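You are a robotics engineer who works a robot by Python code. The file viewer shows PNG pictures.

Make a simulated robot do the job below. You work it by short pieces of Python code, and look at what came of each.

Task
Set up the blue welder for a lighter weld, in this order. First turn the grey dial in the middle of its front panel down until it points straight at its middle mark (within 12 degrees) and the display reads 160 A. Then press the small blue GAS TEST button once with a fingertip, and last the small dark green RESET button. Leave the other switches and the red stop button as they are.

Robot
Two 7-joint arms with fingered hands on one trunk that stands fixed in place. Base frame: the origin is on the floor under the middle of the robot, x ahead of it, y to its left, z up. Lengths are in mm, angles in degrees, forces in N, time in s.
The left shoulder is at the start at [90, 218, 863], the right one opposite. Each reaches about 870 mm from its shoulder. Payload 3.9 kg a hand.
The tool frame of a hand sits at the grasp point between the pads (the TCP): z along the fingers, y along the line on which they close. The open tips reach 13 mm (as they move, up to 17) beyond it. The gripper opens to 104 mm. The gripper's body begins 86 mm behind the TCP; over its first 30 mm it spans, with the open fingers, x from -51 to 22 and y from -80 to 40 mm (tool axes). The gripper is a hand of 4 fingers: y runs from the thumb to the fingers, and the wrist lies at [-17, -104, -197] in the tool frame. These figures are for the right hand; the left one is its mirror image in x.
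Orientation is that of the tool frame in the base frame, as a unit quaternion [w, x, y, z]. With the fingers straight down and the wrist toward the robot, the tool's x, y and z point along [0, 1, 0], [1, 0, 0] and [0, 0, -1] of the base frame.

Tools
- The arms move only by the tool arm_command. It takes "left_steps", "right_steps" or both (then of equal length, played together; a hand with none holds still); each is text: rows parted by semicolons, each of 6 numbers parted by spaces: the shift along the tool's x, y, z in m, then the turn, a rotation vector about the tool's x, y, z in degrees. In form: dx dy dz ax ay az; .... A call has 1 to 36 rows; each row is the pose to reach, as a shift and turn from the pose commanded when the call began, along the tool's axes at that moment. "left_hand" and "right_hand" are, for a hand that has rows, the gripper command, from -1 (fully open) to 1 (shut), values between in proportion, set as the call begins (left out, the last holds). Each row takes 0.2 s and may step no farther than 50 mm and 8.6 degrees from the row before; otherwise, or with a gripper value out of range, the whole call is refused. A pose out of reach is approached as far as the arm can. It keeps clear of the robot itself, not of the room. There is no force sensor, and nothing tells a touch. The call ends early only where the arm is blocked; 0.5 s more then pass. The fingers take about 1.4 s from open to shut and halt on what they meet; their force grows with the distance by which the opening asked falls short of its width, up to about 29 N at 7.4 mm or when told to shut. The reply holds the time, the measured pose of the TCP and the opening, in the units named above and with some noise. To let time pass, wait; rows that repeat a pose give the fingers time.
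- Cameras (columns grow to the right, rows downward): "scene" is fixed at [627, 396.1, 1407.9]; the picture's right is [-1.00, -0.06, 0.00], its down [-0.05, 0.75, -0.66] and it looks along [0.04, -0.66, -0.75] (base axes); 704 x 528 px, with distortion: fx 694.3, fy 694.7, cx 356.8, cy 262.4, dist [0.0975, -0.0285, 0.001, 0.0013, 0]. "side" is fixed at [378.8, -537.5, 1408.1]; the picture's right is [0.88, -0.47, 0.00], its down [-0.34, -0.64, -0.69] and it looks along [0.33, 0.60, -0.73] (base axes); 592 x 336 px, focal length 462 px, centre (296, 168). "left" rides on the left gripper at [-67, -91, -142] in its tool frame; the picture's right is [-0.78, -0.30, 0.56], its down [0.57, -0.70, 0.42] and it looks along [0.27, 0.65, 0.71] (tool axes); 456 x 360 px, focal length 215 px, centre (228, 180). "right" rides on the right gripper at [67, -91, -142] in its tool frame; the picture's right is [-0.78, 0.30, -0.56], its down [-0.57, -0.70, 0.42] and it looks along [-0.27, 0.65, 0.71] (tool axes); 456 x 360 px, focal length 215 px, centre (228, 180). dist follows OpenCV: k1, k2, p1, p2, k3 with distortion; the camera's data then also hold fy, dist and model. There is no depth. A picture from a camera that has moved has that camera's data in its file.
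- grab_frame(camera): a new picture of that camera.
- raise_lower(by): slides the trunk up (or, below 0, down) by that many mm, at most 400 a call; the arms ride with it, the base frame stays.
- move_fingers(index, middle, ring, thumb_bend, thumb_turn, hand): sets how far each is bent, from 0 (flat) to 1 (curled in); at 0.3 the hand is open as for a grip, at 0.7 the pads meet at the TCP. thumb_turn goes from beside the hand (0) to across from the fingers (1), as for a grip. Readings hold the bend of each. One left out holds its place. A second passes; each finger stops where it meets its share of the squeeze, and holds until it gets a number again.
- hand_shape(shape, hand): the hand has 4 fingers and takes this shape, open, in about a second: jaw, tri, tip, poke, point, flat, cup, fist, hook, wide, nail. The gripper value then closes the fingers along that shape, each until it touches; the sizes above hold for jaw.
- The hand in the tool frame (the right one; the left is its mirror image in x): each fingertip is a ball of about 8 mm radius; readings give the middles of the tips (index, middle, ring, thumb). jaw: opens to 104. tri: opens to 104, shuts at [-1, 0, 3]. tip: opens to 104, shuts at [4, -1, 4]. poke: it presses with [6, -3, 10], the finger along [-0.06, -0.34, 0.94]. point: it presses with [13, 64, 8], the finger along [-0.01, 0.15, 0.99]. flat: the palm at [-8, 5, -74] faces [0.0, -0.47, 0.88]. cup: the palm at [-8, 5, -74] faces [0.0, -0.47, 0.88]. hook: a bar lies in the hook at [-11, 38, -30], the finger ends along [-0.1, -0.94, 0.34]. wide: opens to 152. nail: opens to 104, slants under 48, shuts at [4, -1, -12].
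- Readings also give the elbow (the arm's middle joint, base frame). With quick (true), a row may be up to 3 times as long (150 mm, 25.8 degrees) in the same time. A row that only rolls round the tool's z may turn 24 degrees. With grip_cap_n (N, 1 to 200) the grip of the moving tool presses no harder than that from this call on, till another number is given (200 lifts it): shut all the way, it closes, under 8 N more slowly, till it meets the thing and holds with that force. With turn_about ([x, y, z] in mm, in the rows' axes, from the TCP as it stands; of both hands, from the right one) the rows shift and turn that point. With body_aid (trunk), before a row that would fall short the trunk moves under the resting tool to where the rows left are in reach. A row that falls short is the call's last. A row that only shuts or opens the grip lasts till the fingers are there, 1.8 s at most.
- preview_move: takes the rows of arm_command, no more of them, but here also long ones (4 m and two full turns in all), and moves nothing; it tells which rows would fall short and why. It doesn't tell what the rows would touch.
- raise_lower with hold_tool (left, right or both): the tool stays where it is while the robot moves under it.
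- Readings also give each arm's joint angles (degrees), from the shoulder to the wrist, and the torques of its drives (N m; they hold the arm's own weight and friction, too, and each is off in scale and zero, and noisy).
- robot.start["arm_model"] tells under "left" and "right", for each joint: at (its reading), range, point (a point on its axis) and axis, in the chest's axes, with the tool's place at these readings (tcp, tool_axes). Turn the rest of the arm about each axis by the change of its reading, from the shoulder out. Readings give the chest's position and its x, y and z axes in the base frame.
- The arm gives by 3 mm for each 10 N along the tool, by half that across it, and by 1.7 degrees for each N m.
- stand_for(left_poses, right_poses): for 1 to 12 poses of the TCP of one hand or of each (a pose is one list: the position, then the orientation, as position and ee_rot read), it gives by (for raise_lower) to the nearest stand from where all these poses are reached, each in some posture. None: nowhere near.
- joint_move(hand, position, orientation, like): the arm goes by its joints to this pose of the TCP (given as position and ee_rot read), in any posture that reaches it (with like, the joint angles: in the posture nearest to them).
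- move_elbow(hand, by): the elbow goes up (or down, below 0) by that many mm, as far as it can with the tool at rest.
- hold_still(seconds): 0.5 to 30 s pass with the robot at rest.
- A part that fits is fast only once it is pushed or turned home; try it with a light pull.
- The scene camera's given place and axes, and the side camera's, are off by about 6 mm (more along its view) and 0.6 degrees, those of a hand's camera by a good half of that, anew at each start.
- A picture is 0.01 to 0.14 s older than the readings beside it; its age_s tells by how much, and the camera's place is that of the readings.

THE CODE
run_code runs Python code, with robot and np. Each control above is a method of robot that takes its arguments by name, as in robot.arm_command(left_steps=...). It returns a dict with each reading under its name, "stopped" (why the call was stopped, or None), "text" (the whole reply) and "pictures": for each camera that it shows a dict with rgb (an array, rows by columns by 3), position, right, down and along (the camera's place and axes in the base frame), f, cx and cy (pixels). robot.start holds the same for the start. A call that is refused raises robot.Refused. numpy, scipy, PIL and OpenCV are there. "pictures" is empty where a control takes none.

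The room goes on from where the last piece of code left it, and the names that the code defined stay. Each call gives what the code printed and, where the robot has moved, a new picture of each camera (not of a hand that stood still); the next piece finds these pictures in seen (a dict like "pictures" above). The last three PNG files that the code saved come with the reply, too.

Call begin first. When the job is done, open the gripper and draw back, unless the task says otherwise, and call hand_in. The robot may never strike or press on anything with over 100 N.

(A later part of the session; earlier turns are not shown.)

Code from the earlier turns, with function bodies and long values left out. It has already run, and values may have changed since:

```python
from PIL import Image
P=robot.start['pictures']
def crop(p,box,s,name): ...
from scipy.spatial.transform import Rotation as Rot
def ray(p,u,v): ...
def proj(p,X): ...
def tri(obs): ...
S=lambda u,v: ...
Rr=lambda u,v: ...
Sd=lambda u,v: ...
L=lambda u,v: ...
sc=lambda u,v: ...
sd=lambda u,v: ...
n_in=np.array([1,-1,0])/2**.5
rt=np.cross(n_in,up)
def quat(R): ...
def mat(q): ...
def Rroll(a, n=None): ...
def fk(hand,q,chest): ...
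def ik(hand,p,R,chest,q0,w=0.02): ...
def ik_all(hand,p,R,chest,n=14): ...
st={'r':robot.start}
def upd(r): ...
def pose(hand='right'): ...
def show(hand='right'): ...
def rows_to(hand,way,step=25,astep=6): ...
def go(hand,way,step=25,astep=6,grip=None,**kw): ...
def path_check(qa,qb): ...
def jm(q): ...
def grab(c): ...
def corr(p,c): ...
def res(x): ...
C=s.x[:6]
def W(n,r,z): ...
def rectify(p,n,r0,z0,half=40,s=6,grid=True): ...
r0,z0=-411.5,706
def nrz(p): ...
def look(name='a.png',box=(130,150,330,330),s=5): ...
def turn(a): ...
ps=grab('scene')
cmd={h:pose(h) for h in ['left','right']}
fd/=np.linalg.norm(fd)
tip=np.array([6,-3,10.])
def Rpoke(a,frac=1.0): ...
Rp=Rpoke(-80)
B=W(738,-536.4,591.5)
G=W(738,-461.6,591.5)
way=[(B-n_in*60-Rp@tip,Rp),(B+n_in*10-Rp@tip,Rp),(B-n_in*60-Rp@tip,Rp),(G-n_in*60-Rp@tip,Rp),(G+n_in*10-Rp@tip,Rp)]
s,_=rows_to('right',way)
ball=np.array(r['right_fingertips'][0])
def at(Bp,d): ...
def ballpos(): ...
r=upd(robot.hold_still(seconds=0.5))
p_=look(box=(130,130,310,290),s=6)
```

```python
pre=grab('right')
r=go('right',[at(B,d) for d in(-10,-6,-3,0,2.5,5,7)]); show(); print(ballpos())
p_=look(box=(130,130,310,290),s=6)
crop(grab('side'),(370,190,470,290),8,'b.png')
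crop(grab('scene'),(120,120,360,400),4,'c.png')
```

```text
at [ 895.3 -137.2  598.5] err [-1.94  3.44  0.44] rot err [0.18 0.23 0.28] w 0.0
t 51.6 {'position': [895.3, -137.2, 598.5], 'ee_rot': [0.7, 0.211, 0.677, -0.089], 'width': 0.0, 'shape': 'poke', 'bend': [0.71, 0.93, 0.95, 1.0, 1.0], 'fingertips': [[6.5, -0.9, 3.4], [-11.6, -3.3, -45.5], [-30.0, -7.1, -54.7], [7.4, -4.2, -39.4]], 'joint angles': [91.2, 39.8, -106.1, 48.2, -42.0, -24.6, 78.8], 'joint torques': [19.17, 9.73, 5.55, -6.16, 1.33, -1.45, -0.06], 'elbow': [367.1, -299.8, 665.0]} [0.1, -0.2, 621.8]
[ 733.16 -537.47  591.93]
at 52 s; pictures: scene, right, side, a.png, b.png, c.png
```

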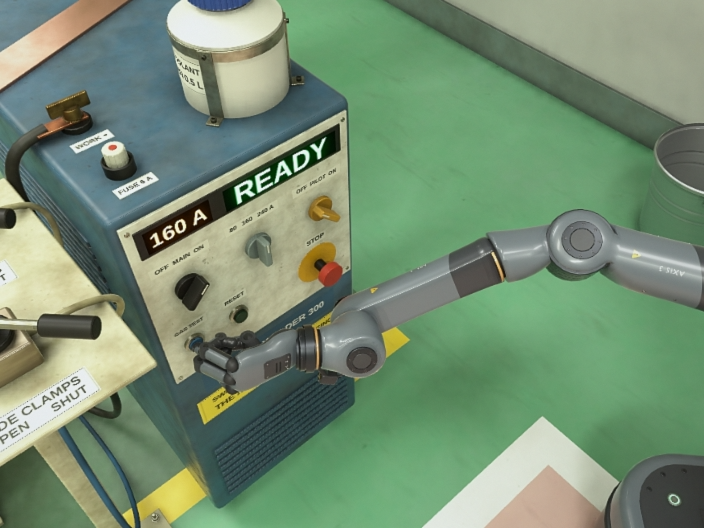

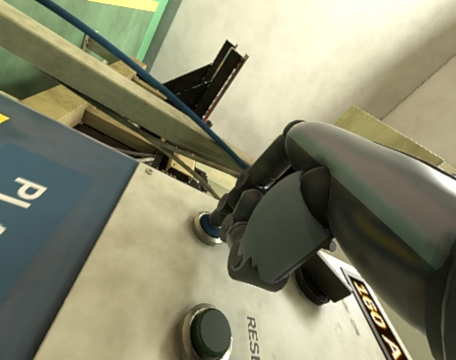

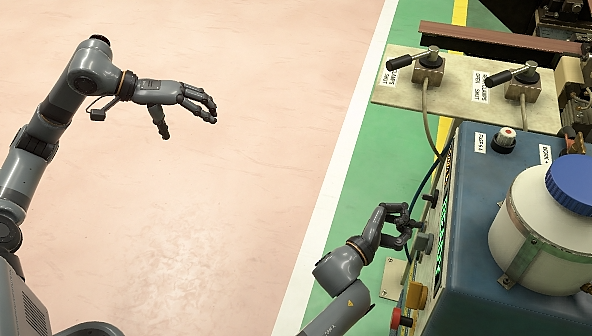

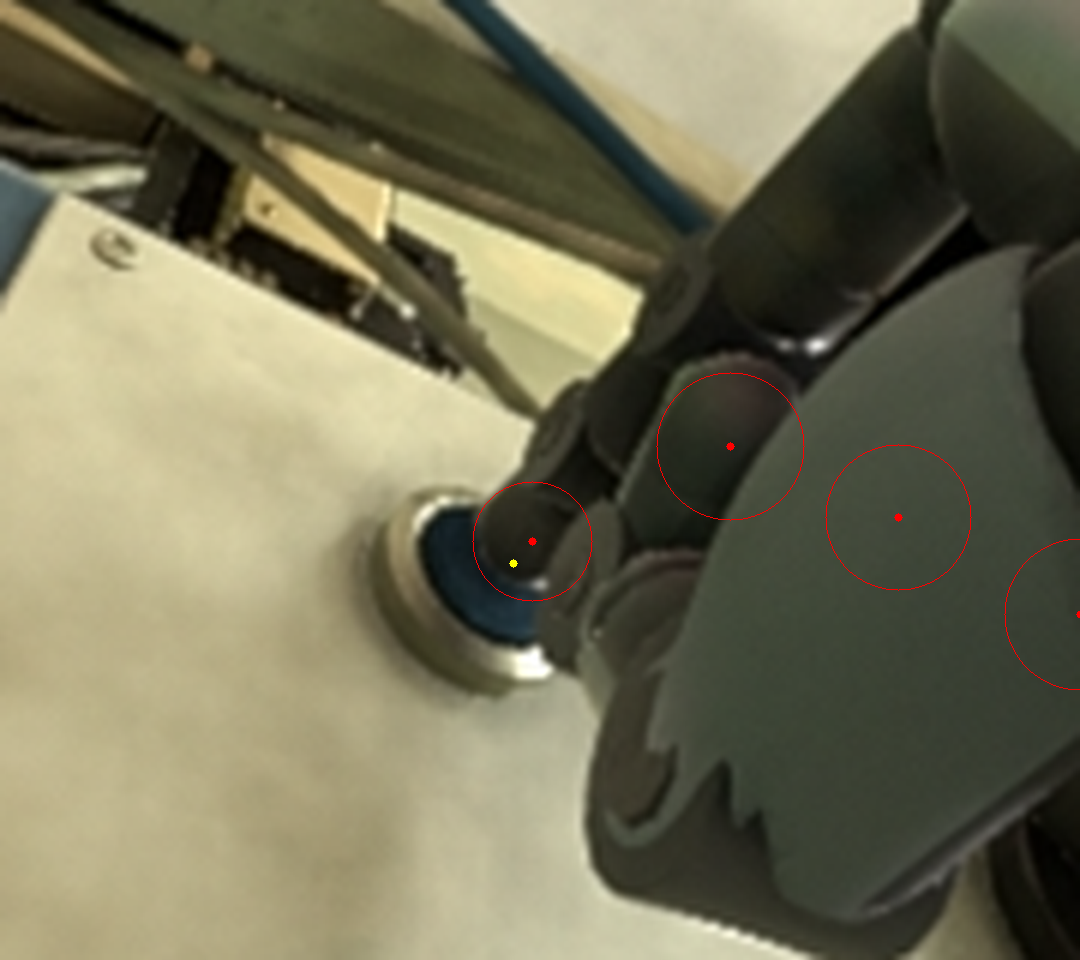

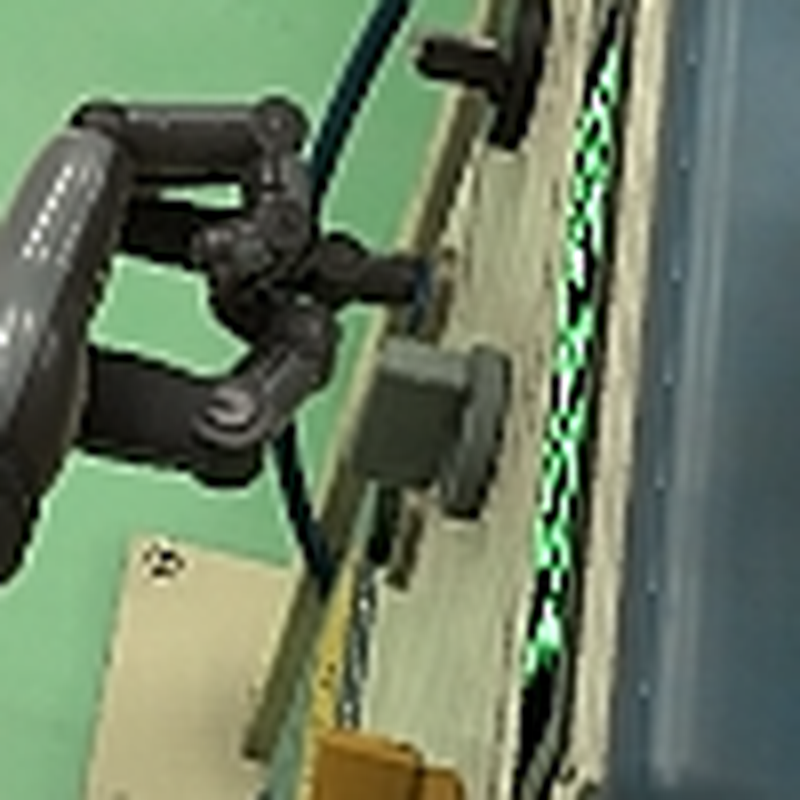

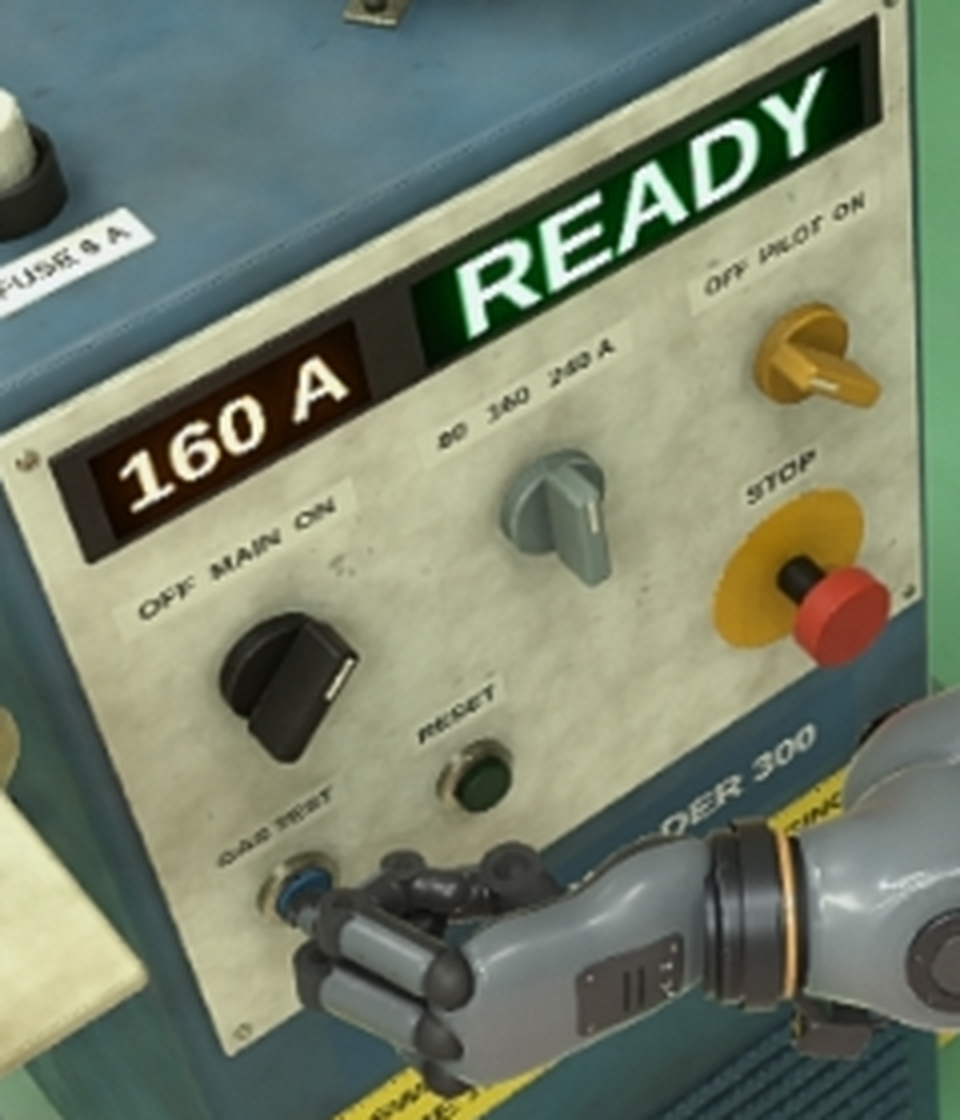

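```python
p1=p_
r=go('right',[at(B,8),at(B,9.2)]); print(ballpos(), r['right_joint torques'])
p_=grab('right')
def z(p,box=(180,200,240,260),s=8): return np.array(Image.fromarray(p['rgb']).crop(box).resize(((box[2]-box[0])*s,(box[3]-box[1])*s),Image.LANCZOS))
Image.fromarray(np.hstack([z(pre),z(p1),z(p_)])).save('a.png')
```

```text
at [ 896.5 -136.4  598.2] err [-2.3   5.79  0.14] rot err [0.18 0.28 0.61] w 0.0
[ 733.43 -538.9   591.62] [17.83, 12.13, 5.31, -8.49, 1.64, -1.62, -0.15]
at 52 s; pictures: scene, side, a.png
```

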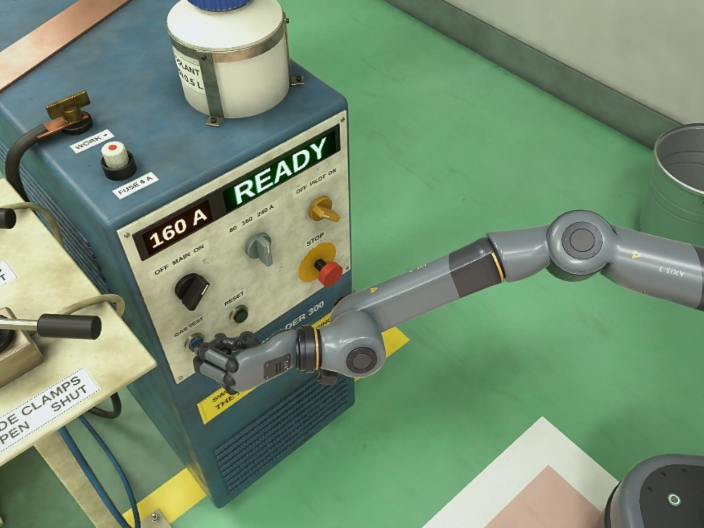

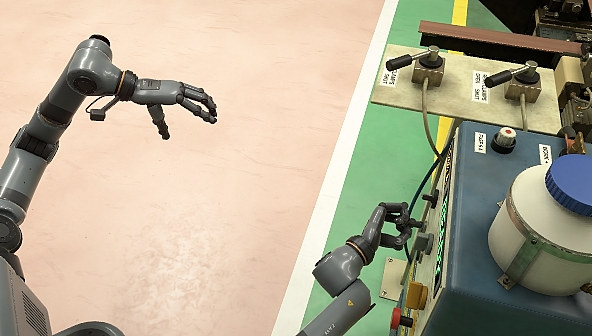

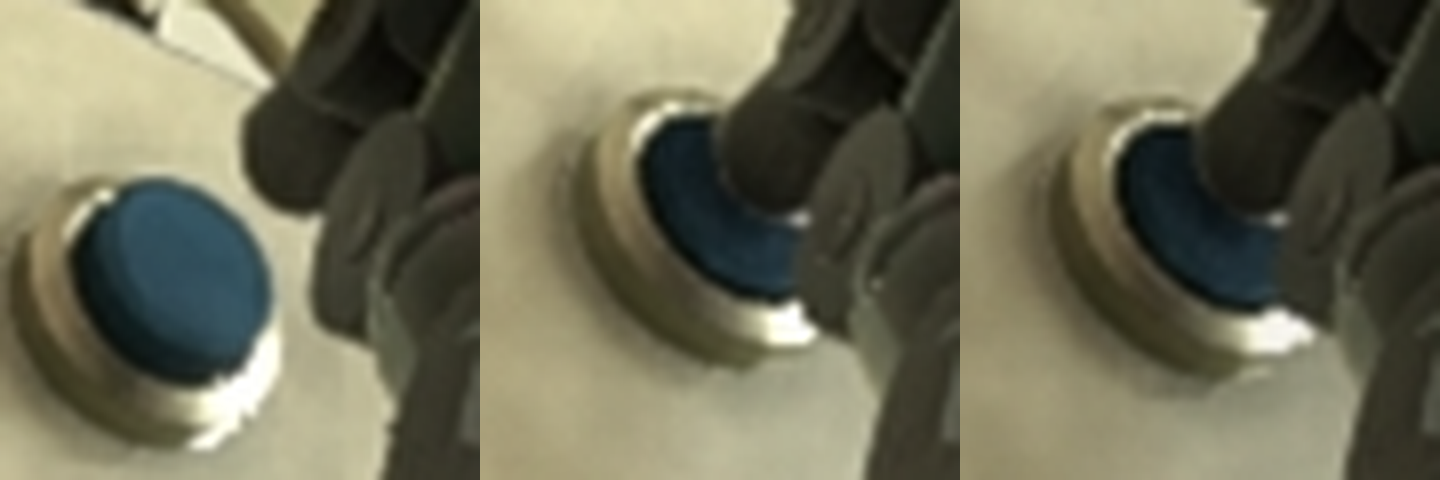

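```python
r=go('right',[at(B,0),at(B,-10),at(B,-25),at(B,-40)])
pb=grab('right'); crop(grab('scene'),(120,120,360,400),4,'c.png')
r=go('right',[at(G,-40),at(G,-14)],step=12)
r=upd(robot.hold_still(seconds=0.5)); show(); print(ballpos())
p_=look(box=(130,130,310,290),s=6)
crop(grab('side'),(340,200,470,336),7,'b.png')
```

```text
at [ 864.4 -107.5  596.8] err [ 0.39 -0.1  -1.26] rot err [0.09 0.18 0.01] w 0.0
at [ 829.7 -179.4  598.4] err [ 0.2  -0.72  0.34] rot err [0.09 0.18 0.01] w 0.0
t 56.4 {'position': [829.6, -179.4, 598.5], 'ee_rot': [0.7, 0.212, 0.676, -0.091], 'width': 0.0, 'shape': 'poke', 'bend': [0.71, 0.93, 0.95, 1.0, 1.0], 'fingertips': [[7.2, 0.5, 2.9], [-11.6, -3.3, -45.5], [-30.0, -7.1, -54.7], [7.0, -3.7, -39.5]], 'joint angles': [92.5, 57.3, -107.2, 75.2, -36.8, -33.9, 69.2], 'joint torques': [18.57, 5.53, 8.46, -3.01, 0.52, -1.18, 0.06], 'elbow': [327.4, -374.0, 692.4]} [0.1, -0.6, 623.5]
[ 715.57 -462.39  591.49]
at 56 s; pictures: scene, right, side, c.png, a.png, b.png
```

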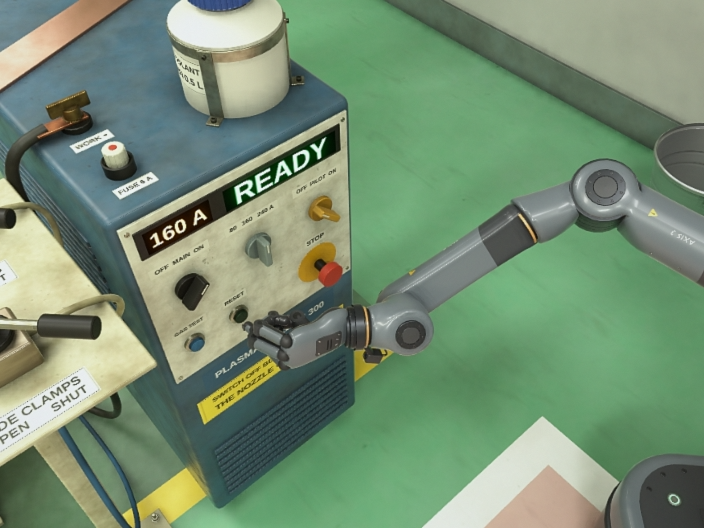

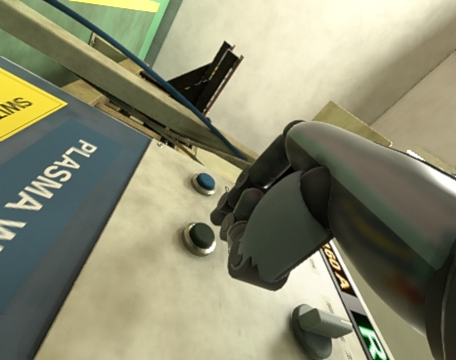

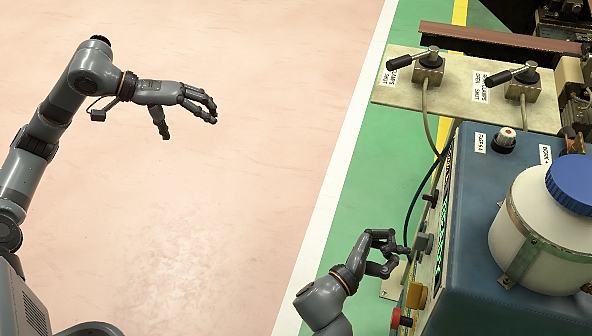

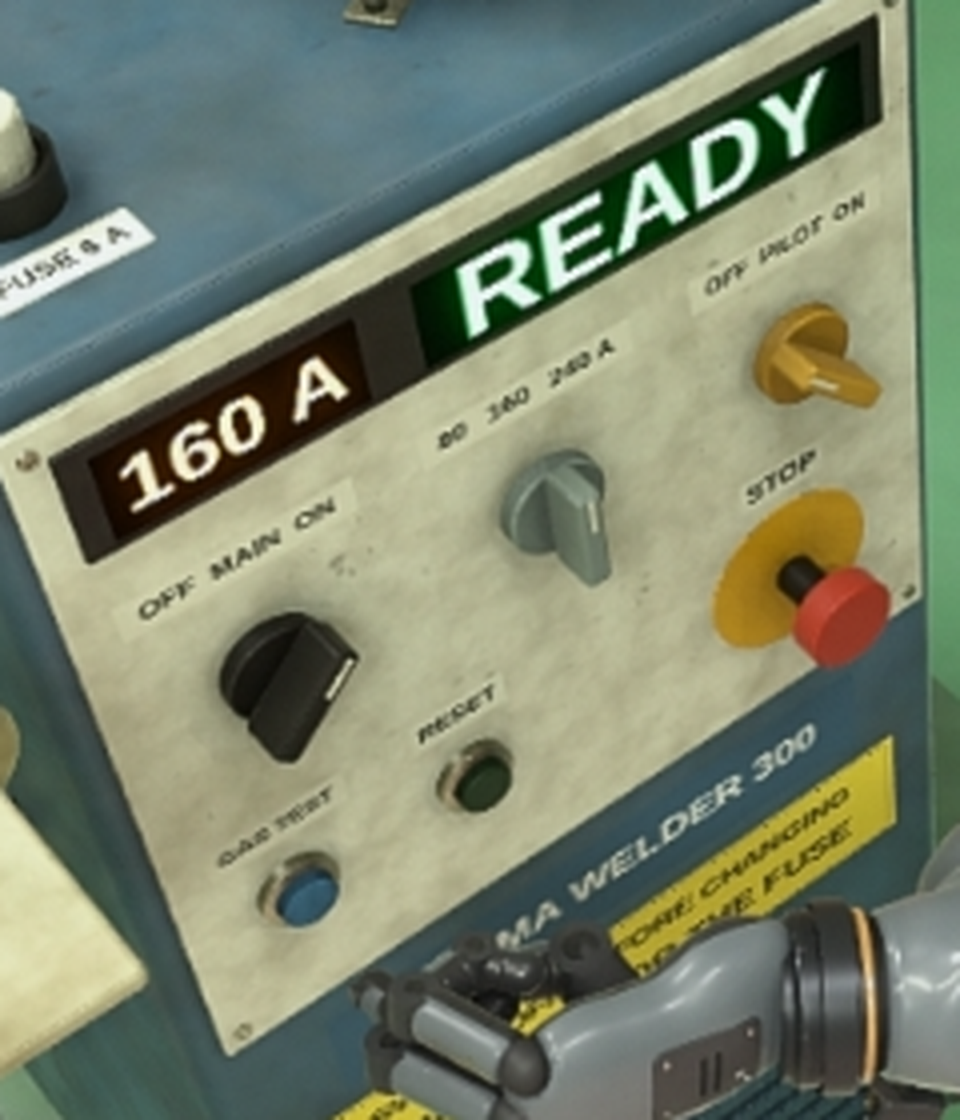

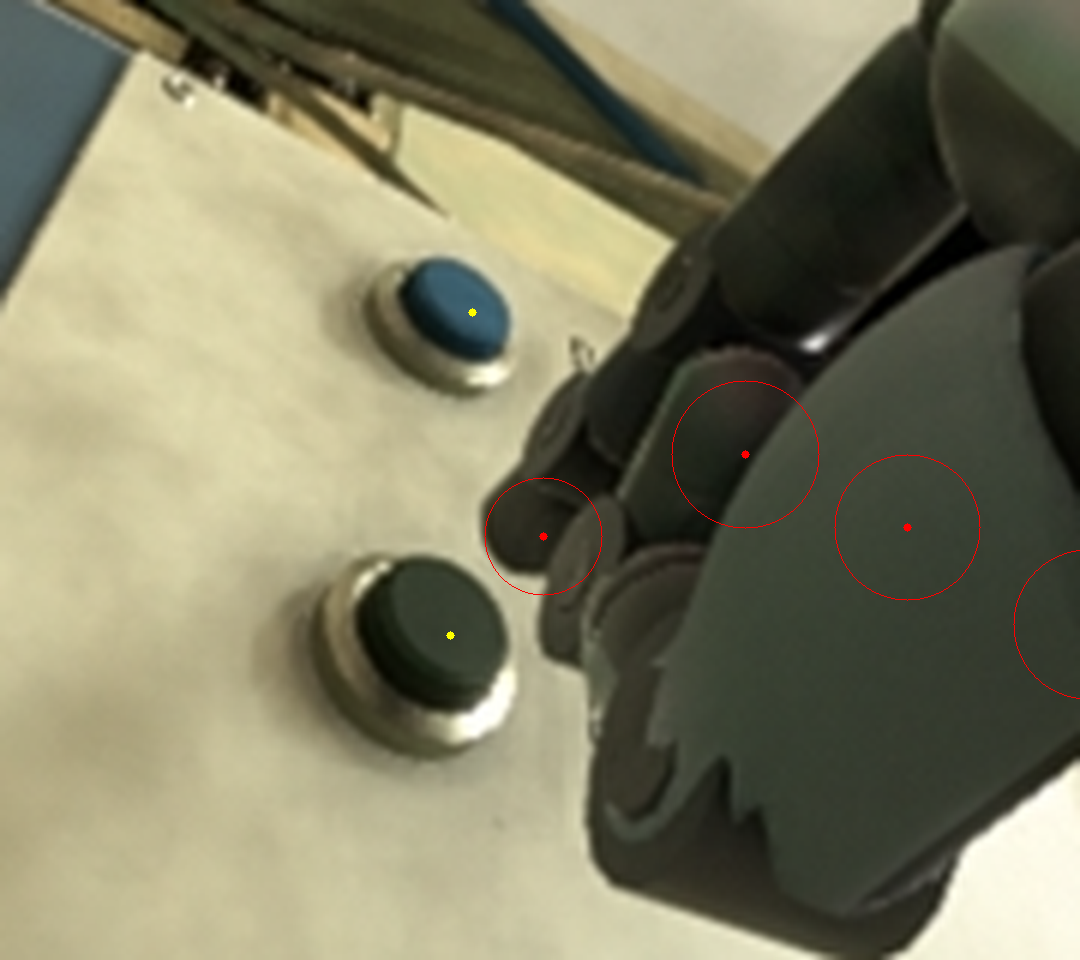

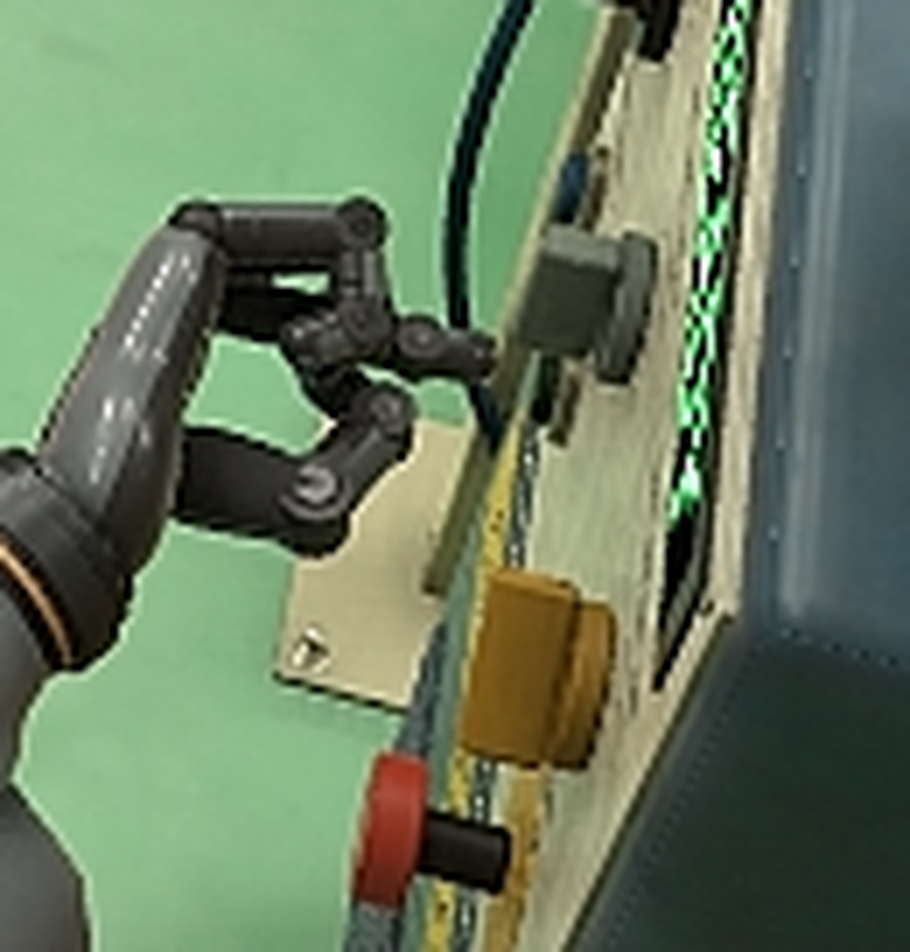

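```python
pre=grab('right')
G2=G+rt*1.5
r=go('right',[at(G2,d) for d in(-10,-6,-3,0,2.5,5,7,8)]); show(); print(ballpos())
p_=grab('right')
Image.fromarray(np.hstack([z(pre),z(p_)])).save('a.png')
crop(grab('scene'),(120,120,360,400),4,'c.png')
```

```text
at [ 840.9 -190.5  596.9] err [-3.1   4.8  -1.16] rot err [-0.02  0.1   0.26] w 0.0
t 58.3 {'position': [840.9, -190.5, 596.9], 'ee_rot': [0.701, 0.21, 0.676, -0.09], 'width': 0.0, 'shape': 'poke', 'bend': [0.71, 0.93, 0.95, 1.0, 1.0], 'fingertips': [[7.2, 0.5, 2.9], [-11.6, -3.3, -45.5], [-30.0, -7.1, -54.7], [6.3, -3.7, -40.2]], 'joint angles': [91.0, 56.8, -105.4, 70.7, -41.5, -30.5, 73.2], 'joint torques': [17.94, 9.13, 8.06, -6.49, 1.2, -1.75, -0.1], 'elbow': [335.3, -374.2, 687.4]} [-0.3, -0.3, 623.5]
[ 731.41 -462.54  589.89]
at 58 s; pictures: scene, right, side, a.png, c.png
```

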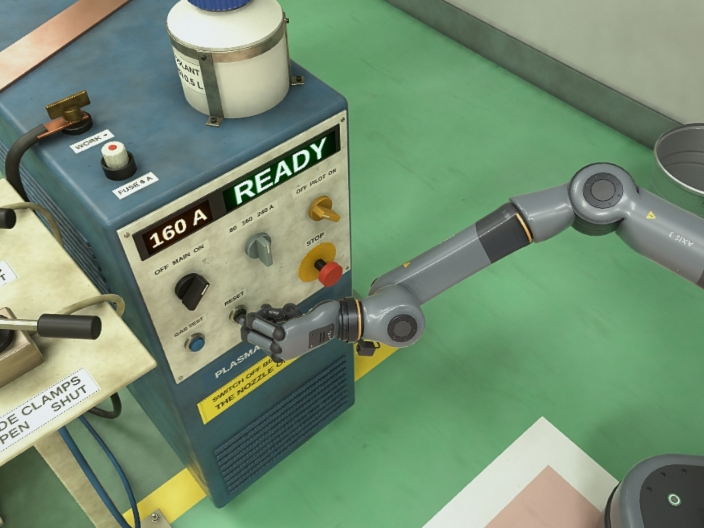

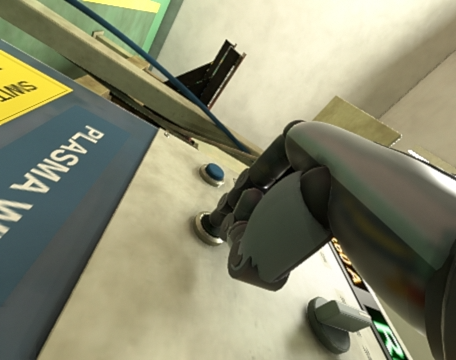

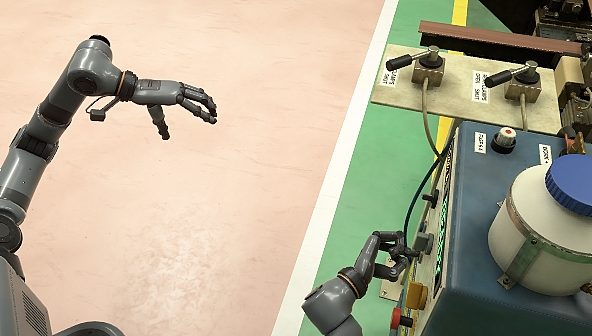

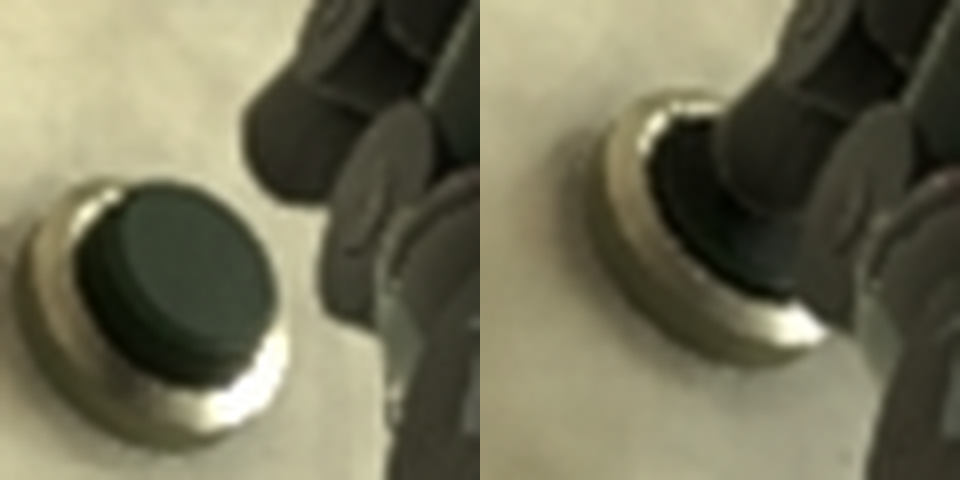

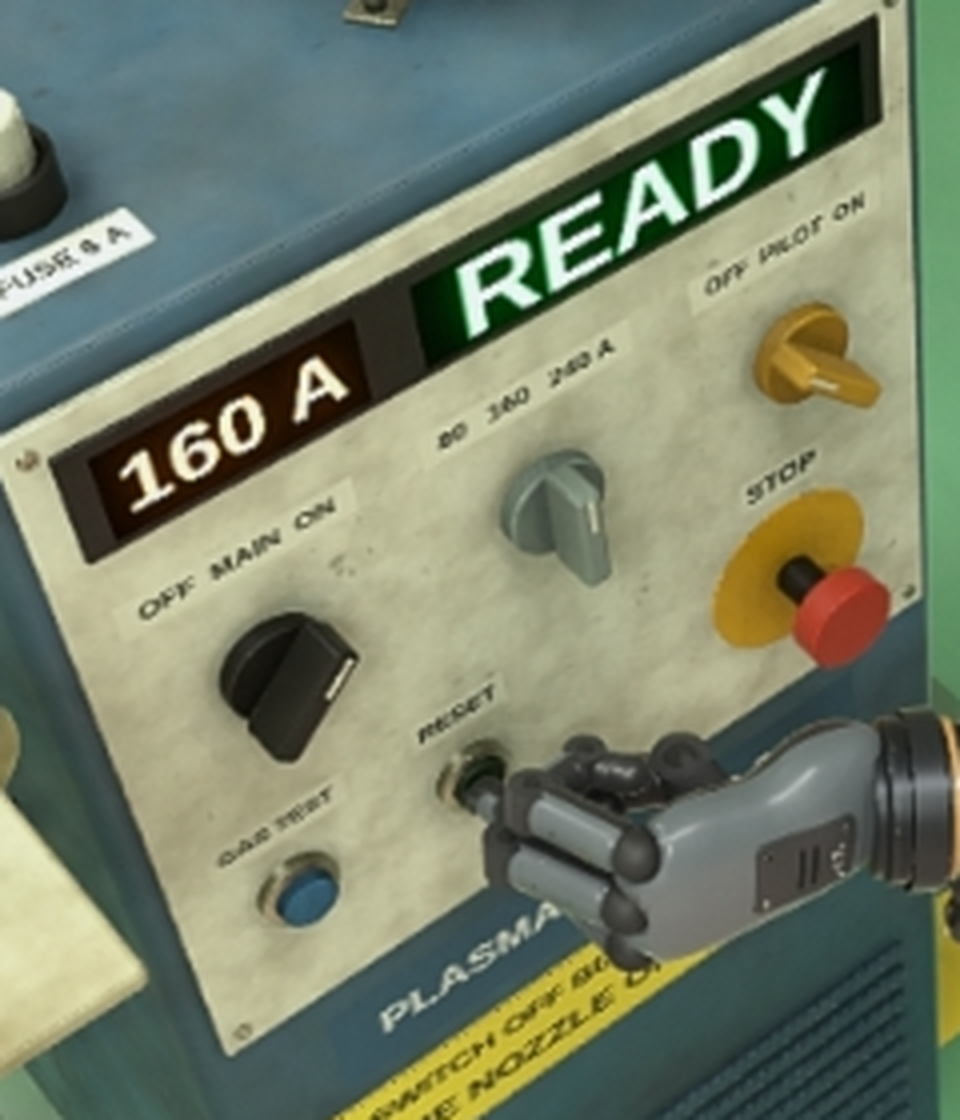

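```python
p2=p_
r=go('right',[at(G2,9.5)]*2); print(ballpos(), r['right_joint torques'])
p_=grab('right')
def zg(p): return (255*(z(p)/255.)**0.55).astype(np.uint8)
Image.fromarray(np.hstack([zg(p1),zg(p2),zg(p_)])).save('a.png')
```

```text
at [ 841.  -190.5  596.9] err [-4.06  5.86 -1.16] rot err [0.08 0.16 0.33] w 0.0
[ 731.56 -461.24  590.47] [17.77, 10.48, 7.63, -7.21, 1.44, -1.94, -0.13]
at 59 s; pictures: scene, side, a.png
```

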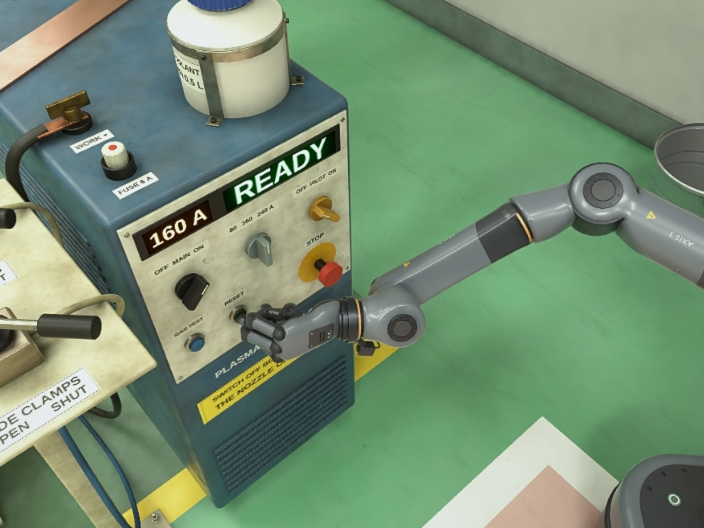

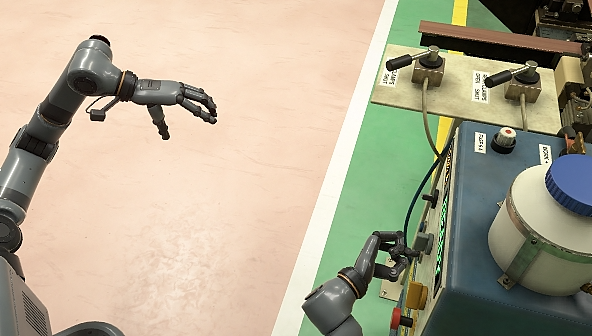

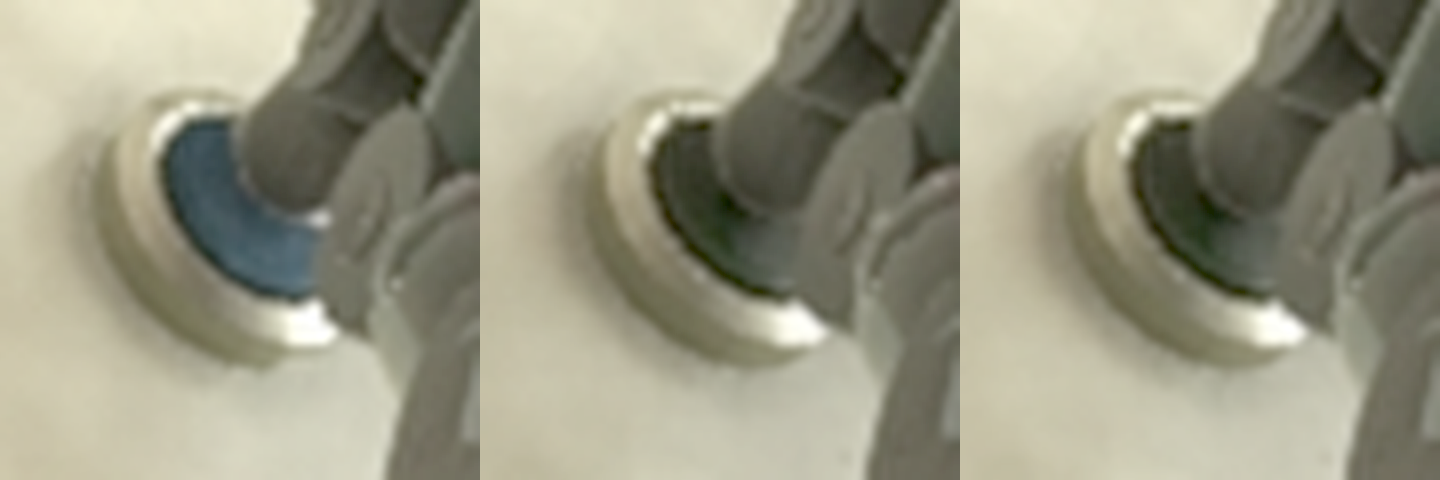

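```python
r=go('right',[at(G2,0),at(G2,-10),at(G2,-25),at(G2,-60)])
r=go('right',[(W(570,-430,660),Rroll(-80))])
r=upd(robot.hand_shape(shape='jaw',hand='right'))
r=go('right',[cmd['right']]*4,grip=-1)
r=upd(robot.hold_still(seconds=2)); show()
p_=grab('right'); ps=grab('scene')
Image.fromarray(np.hstack([rectify(corr(p_,C),716,r0,z0,60,5),rectify(corr(p_,C),748,r0,690,150,2,False)])).save('a.png')
f=lambda p:np.array(Image.fromarray(p['rgb']).crop((110,110,370,400)).resize((780,870),Image.LANCZOS))
Image.fromarray(np.hstack([f(P['scene']),f(ps)])).save('b.png')
```

```text
at [ 796.2 -148.4  597.5] err [ 0.29 -1.19 -0.56] rot err [0.06 0.09 0.18] w 0.0
at [ 708.3 -101.4  660. ] err [ 1.19 -2.41  0.  ] rot err [0.61 0.18 0.3 ] w 0.0
at [ 708.3 -101.3  660.2] err [ 1.19 -2.31  0.2 ] rot err [0.46 0.25 0.14] w 101.0
t 65.5 {'position': [708.2, -101.3, 660.2], 'ee_rot': [0.672, 0.327, 0.63, -0.209], 'width': 101.0, 'shape': 'jaw', 'bend': [0.31, 0.3, 0.3, 0.3, 0.98], 'fingertips': [[11.7, 59.1, 3.1], [-11.8, 59.5, 4.4], [-35.4, 60.4, 1.8], [0.2, -60.4, 1.4]], 'joint angles': [106.1, 52.5, -107.1, 104.9, 5.2, -77.0, 37.1], 'joint torques': [15.98, 4.75, 8.36, -2.86, -0.66, -0.71, 0.09], 'elbow': [337.0, -334.3, 746.5]} [0.7, 0.4, 621.0]
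at 66 s; pictures: scene, right, side, a.png, b.png
```

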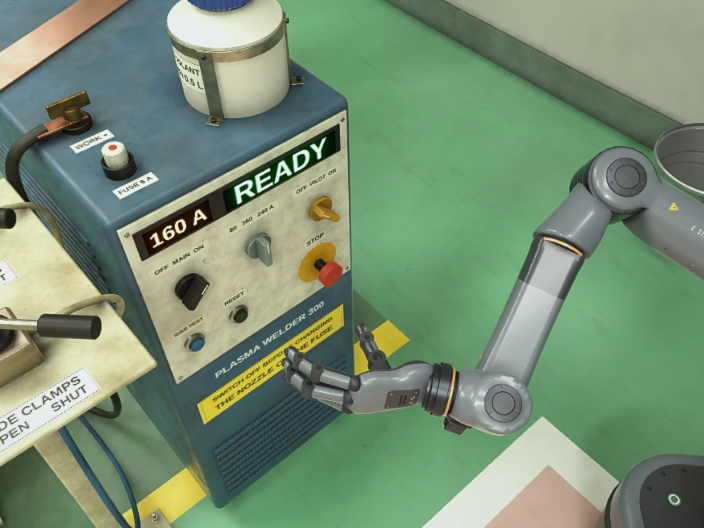

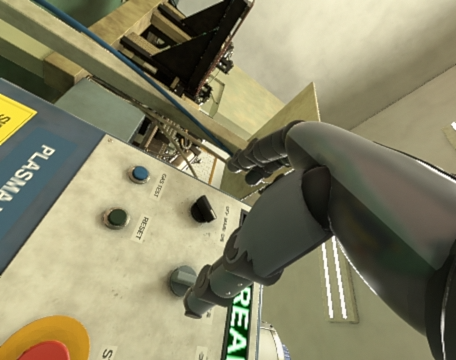

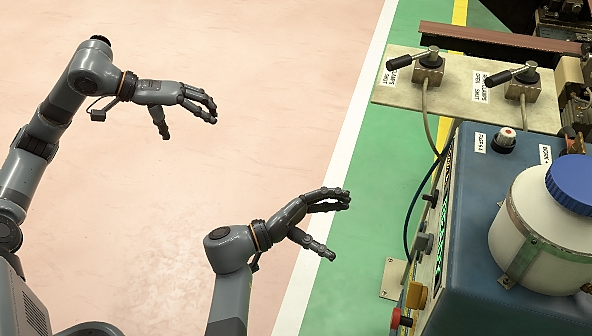

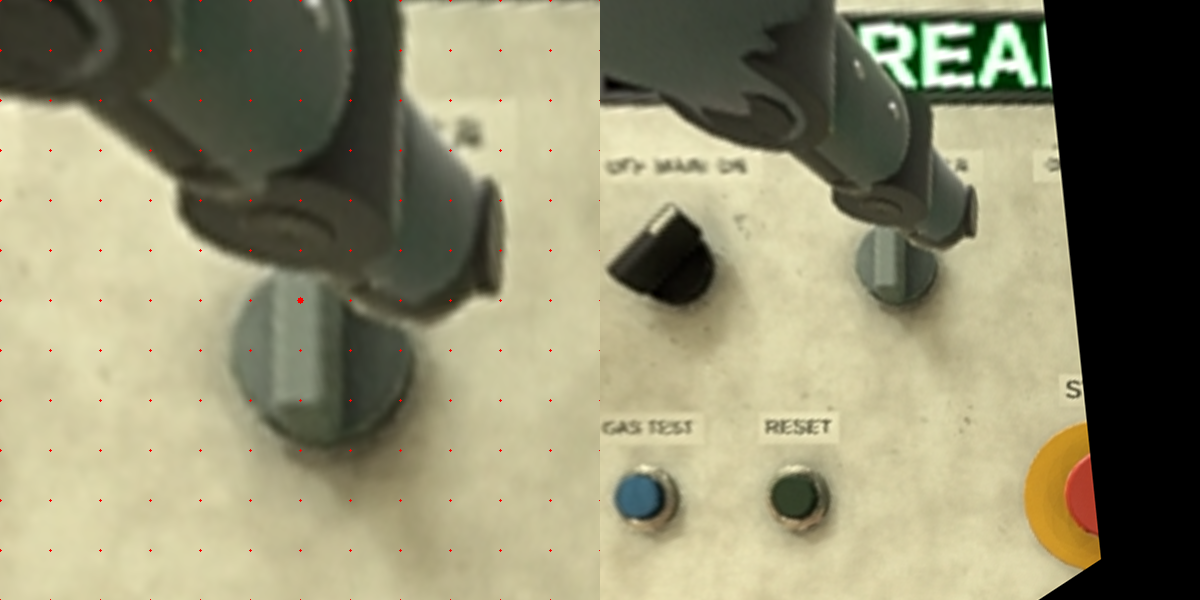

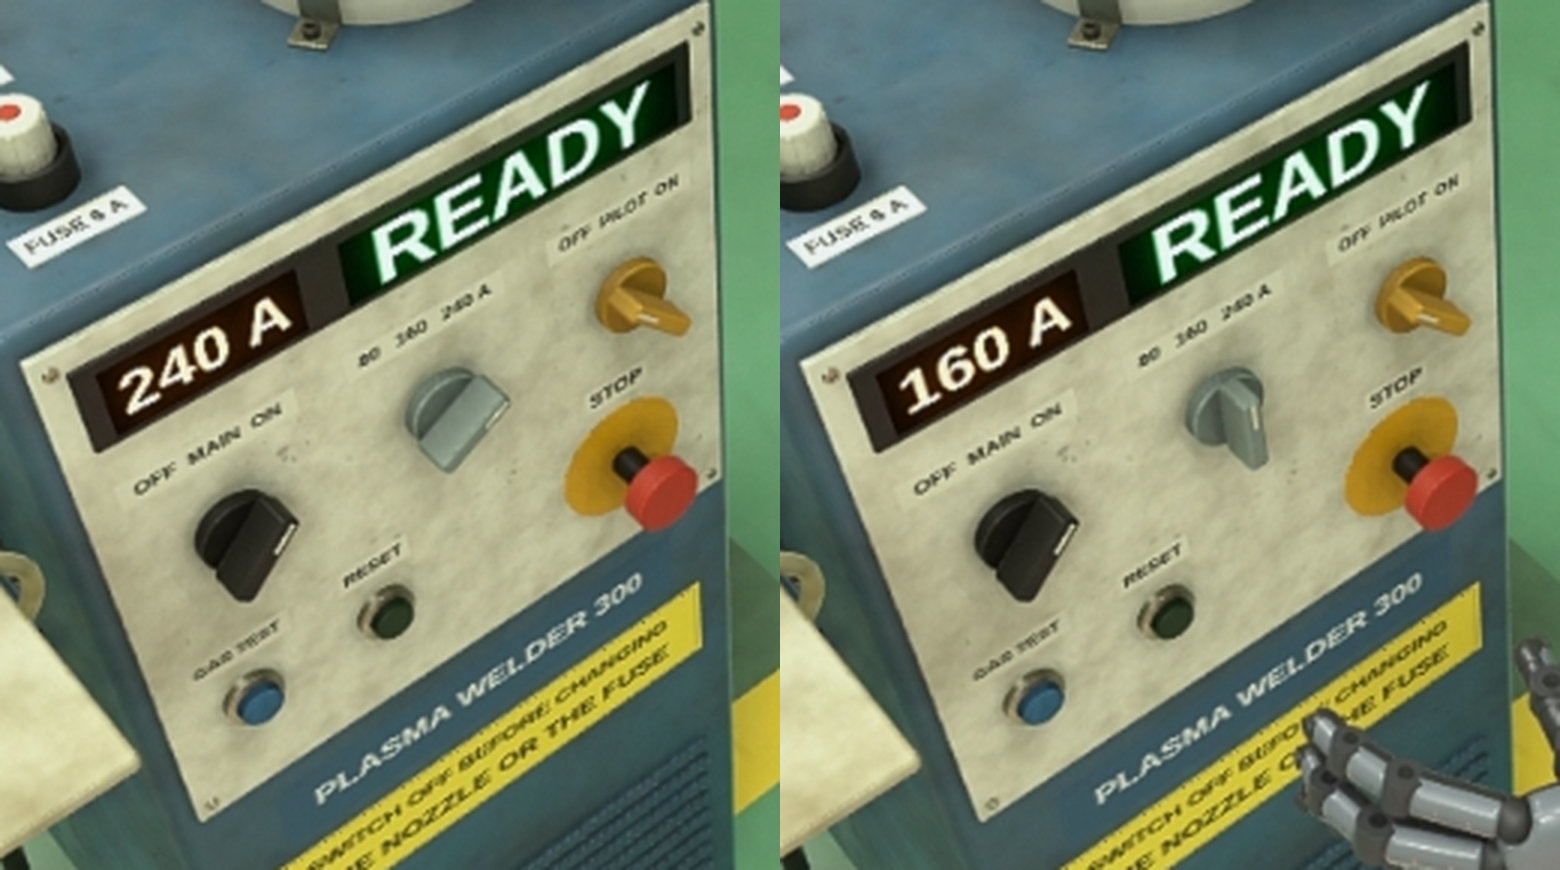

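Request:
hand_in()

```text
Handed in.
```

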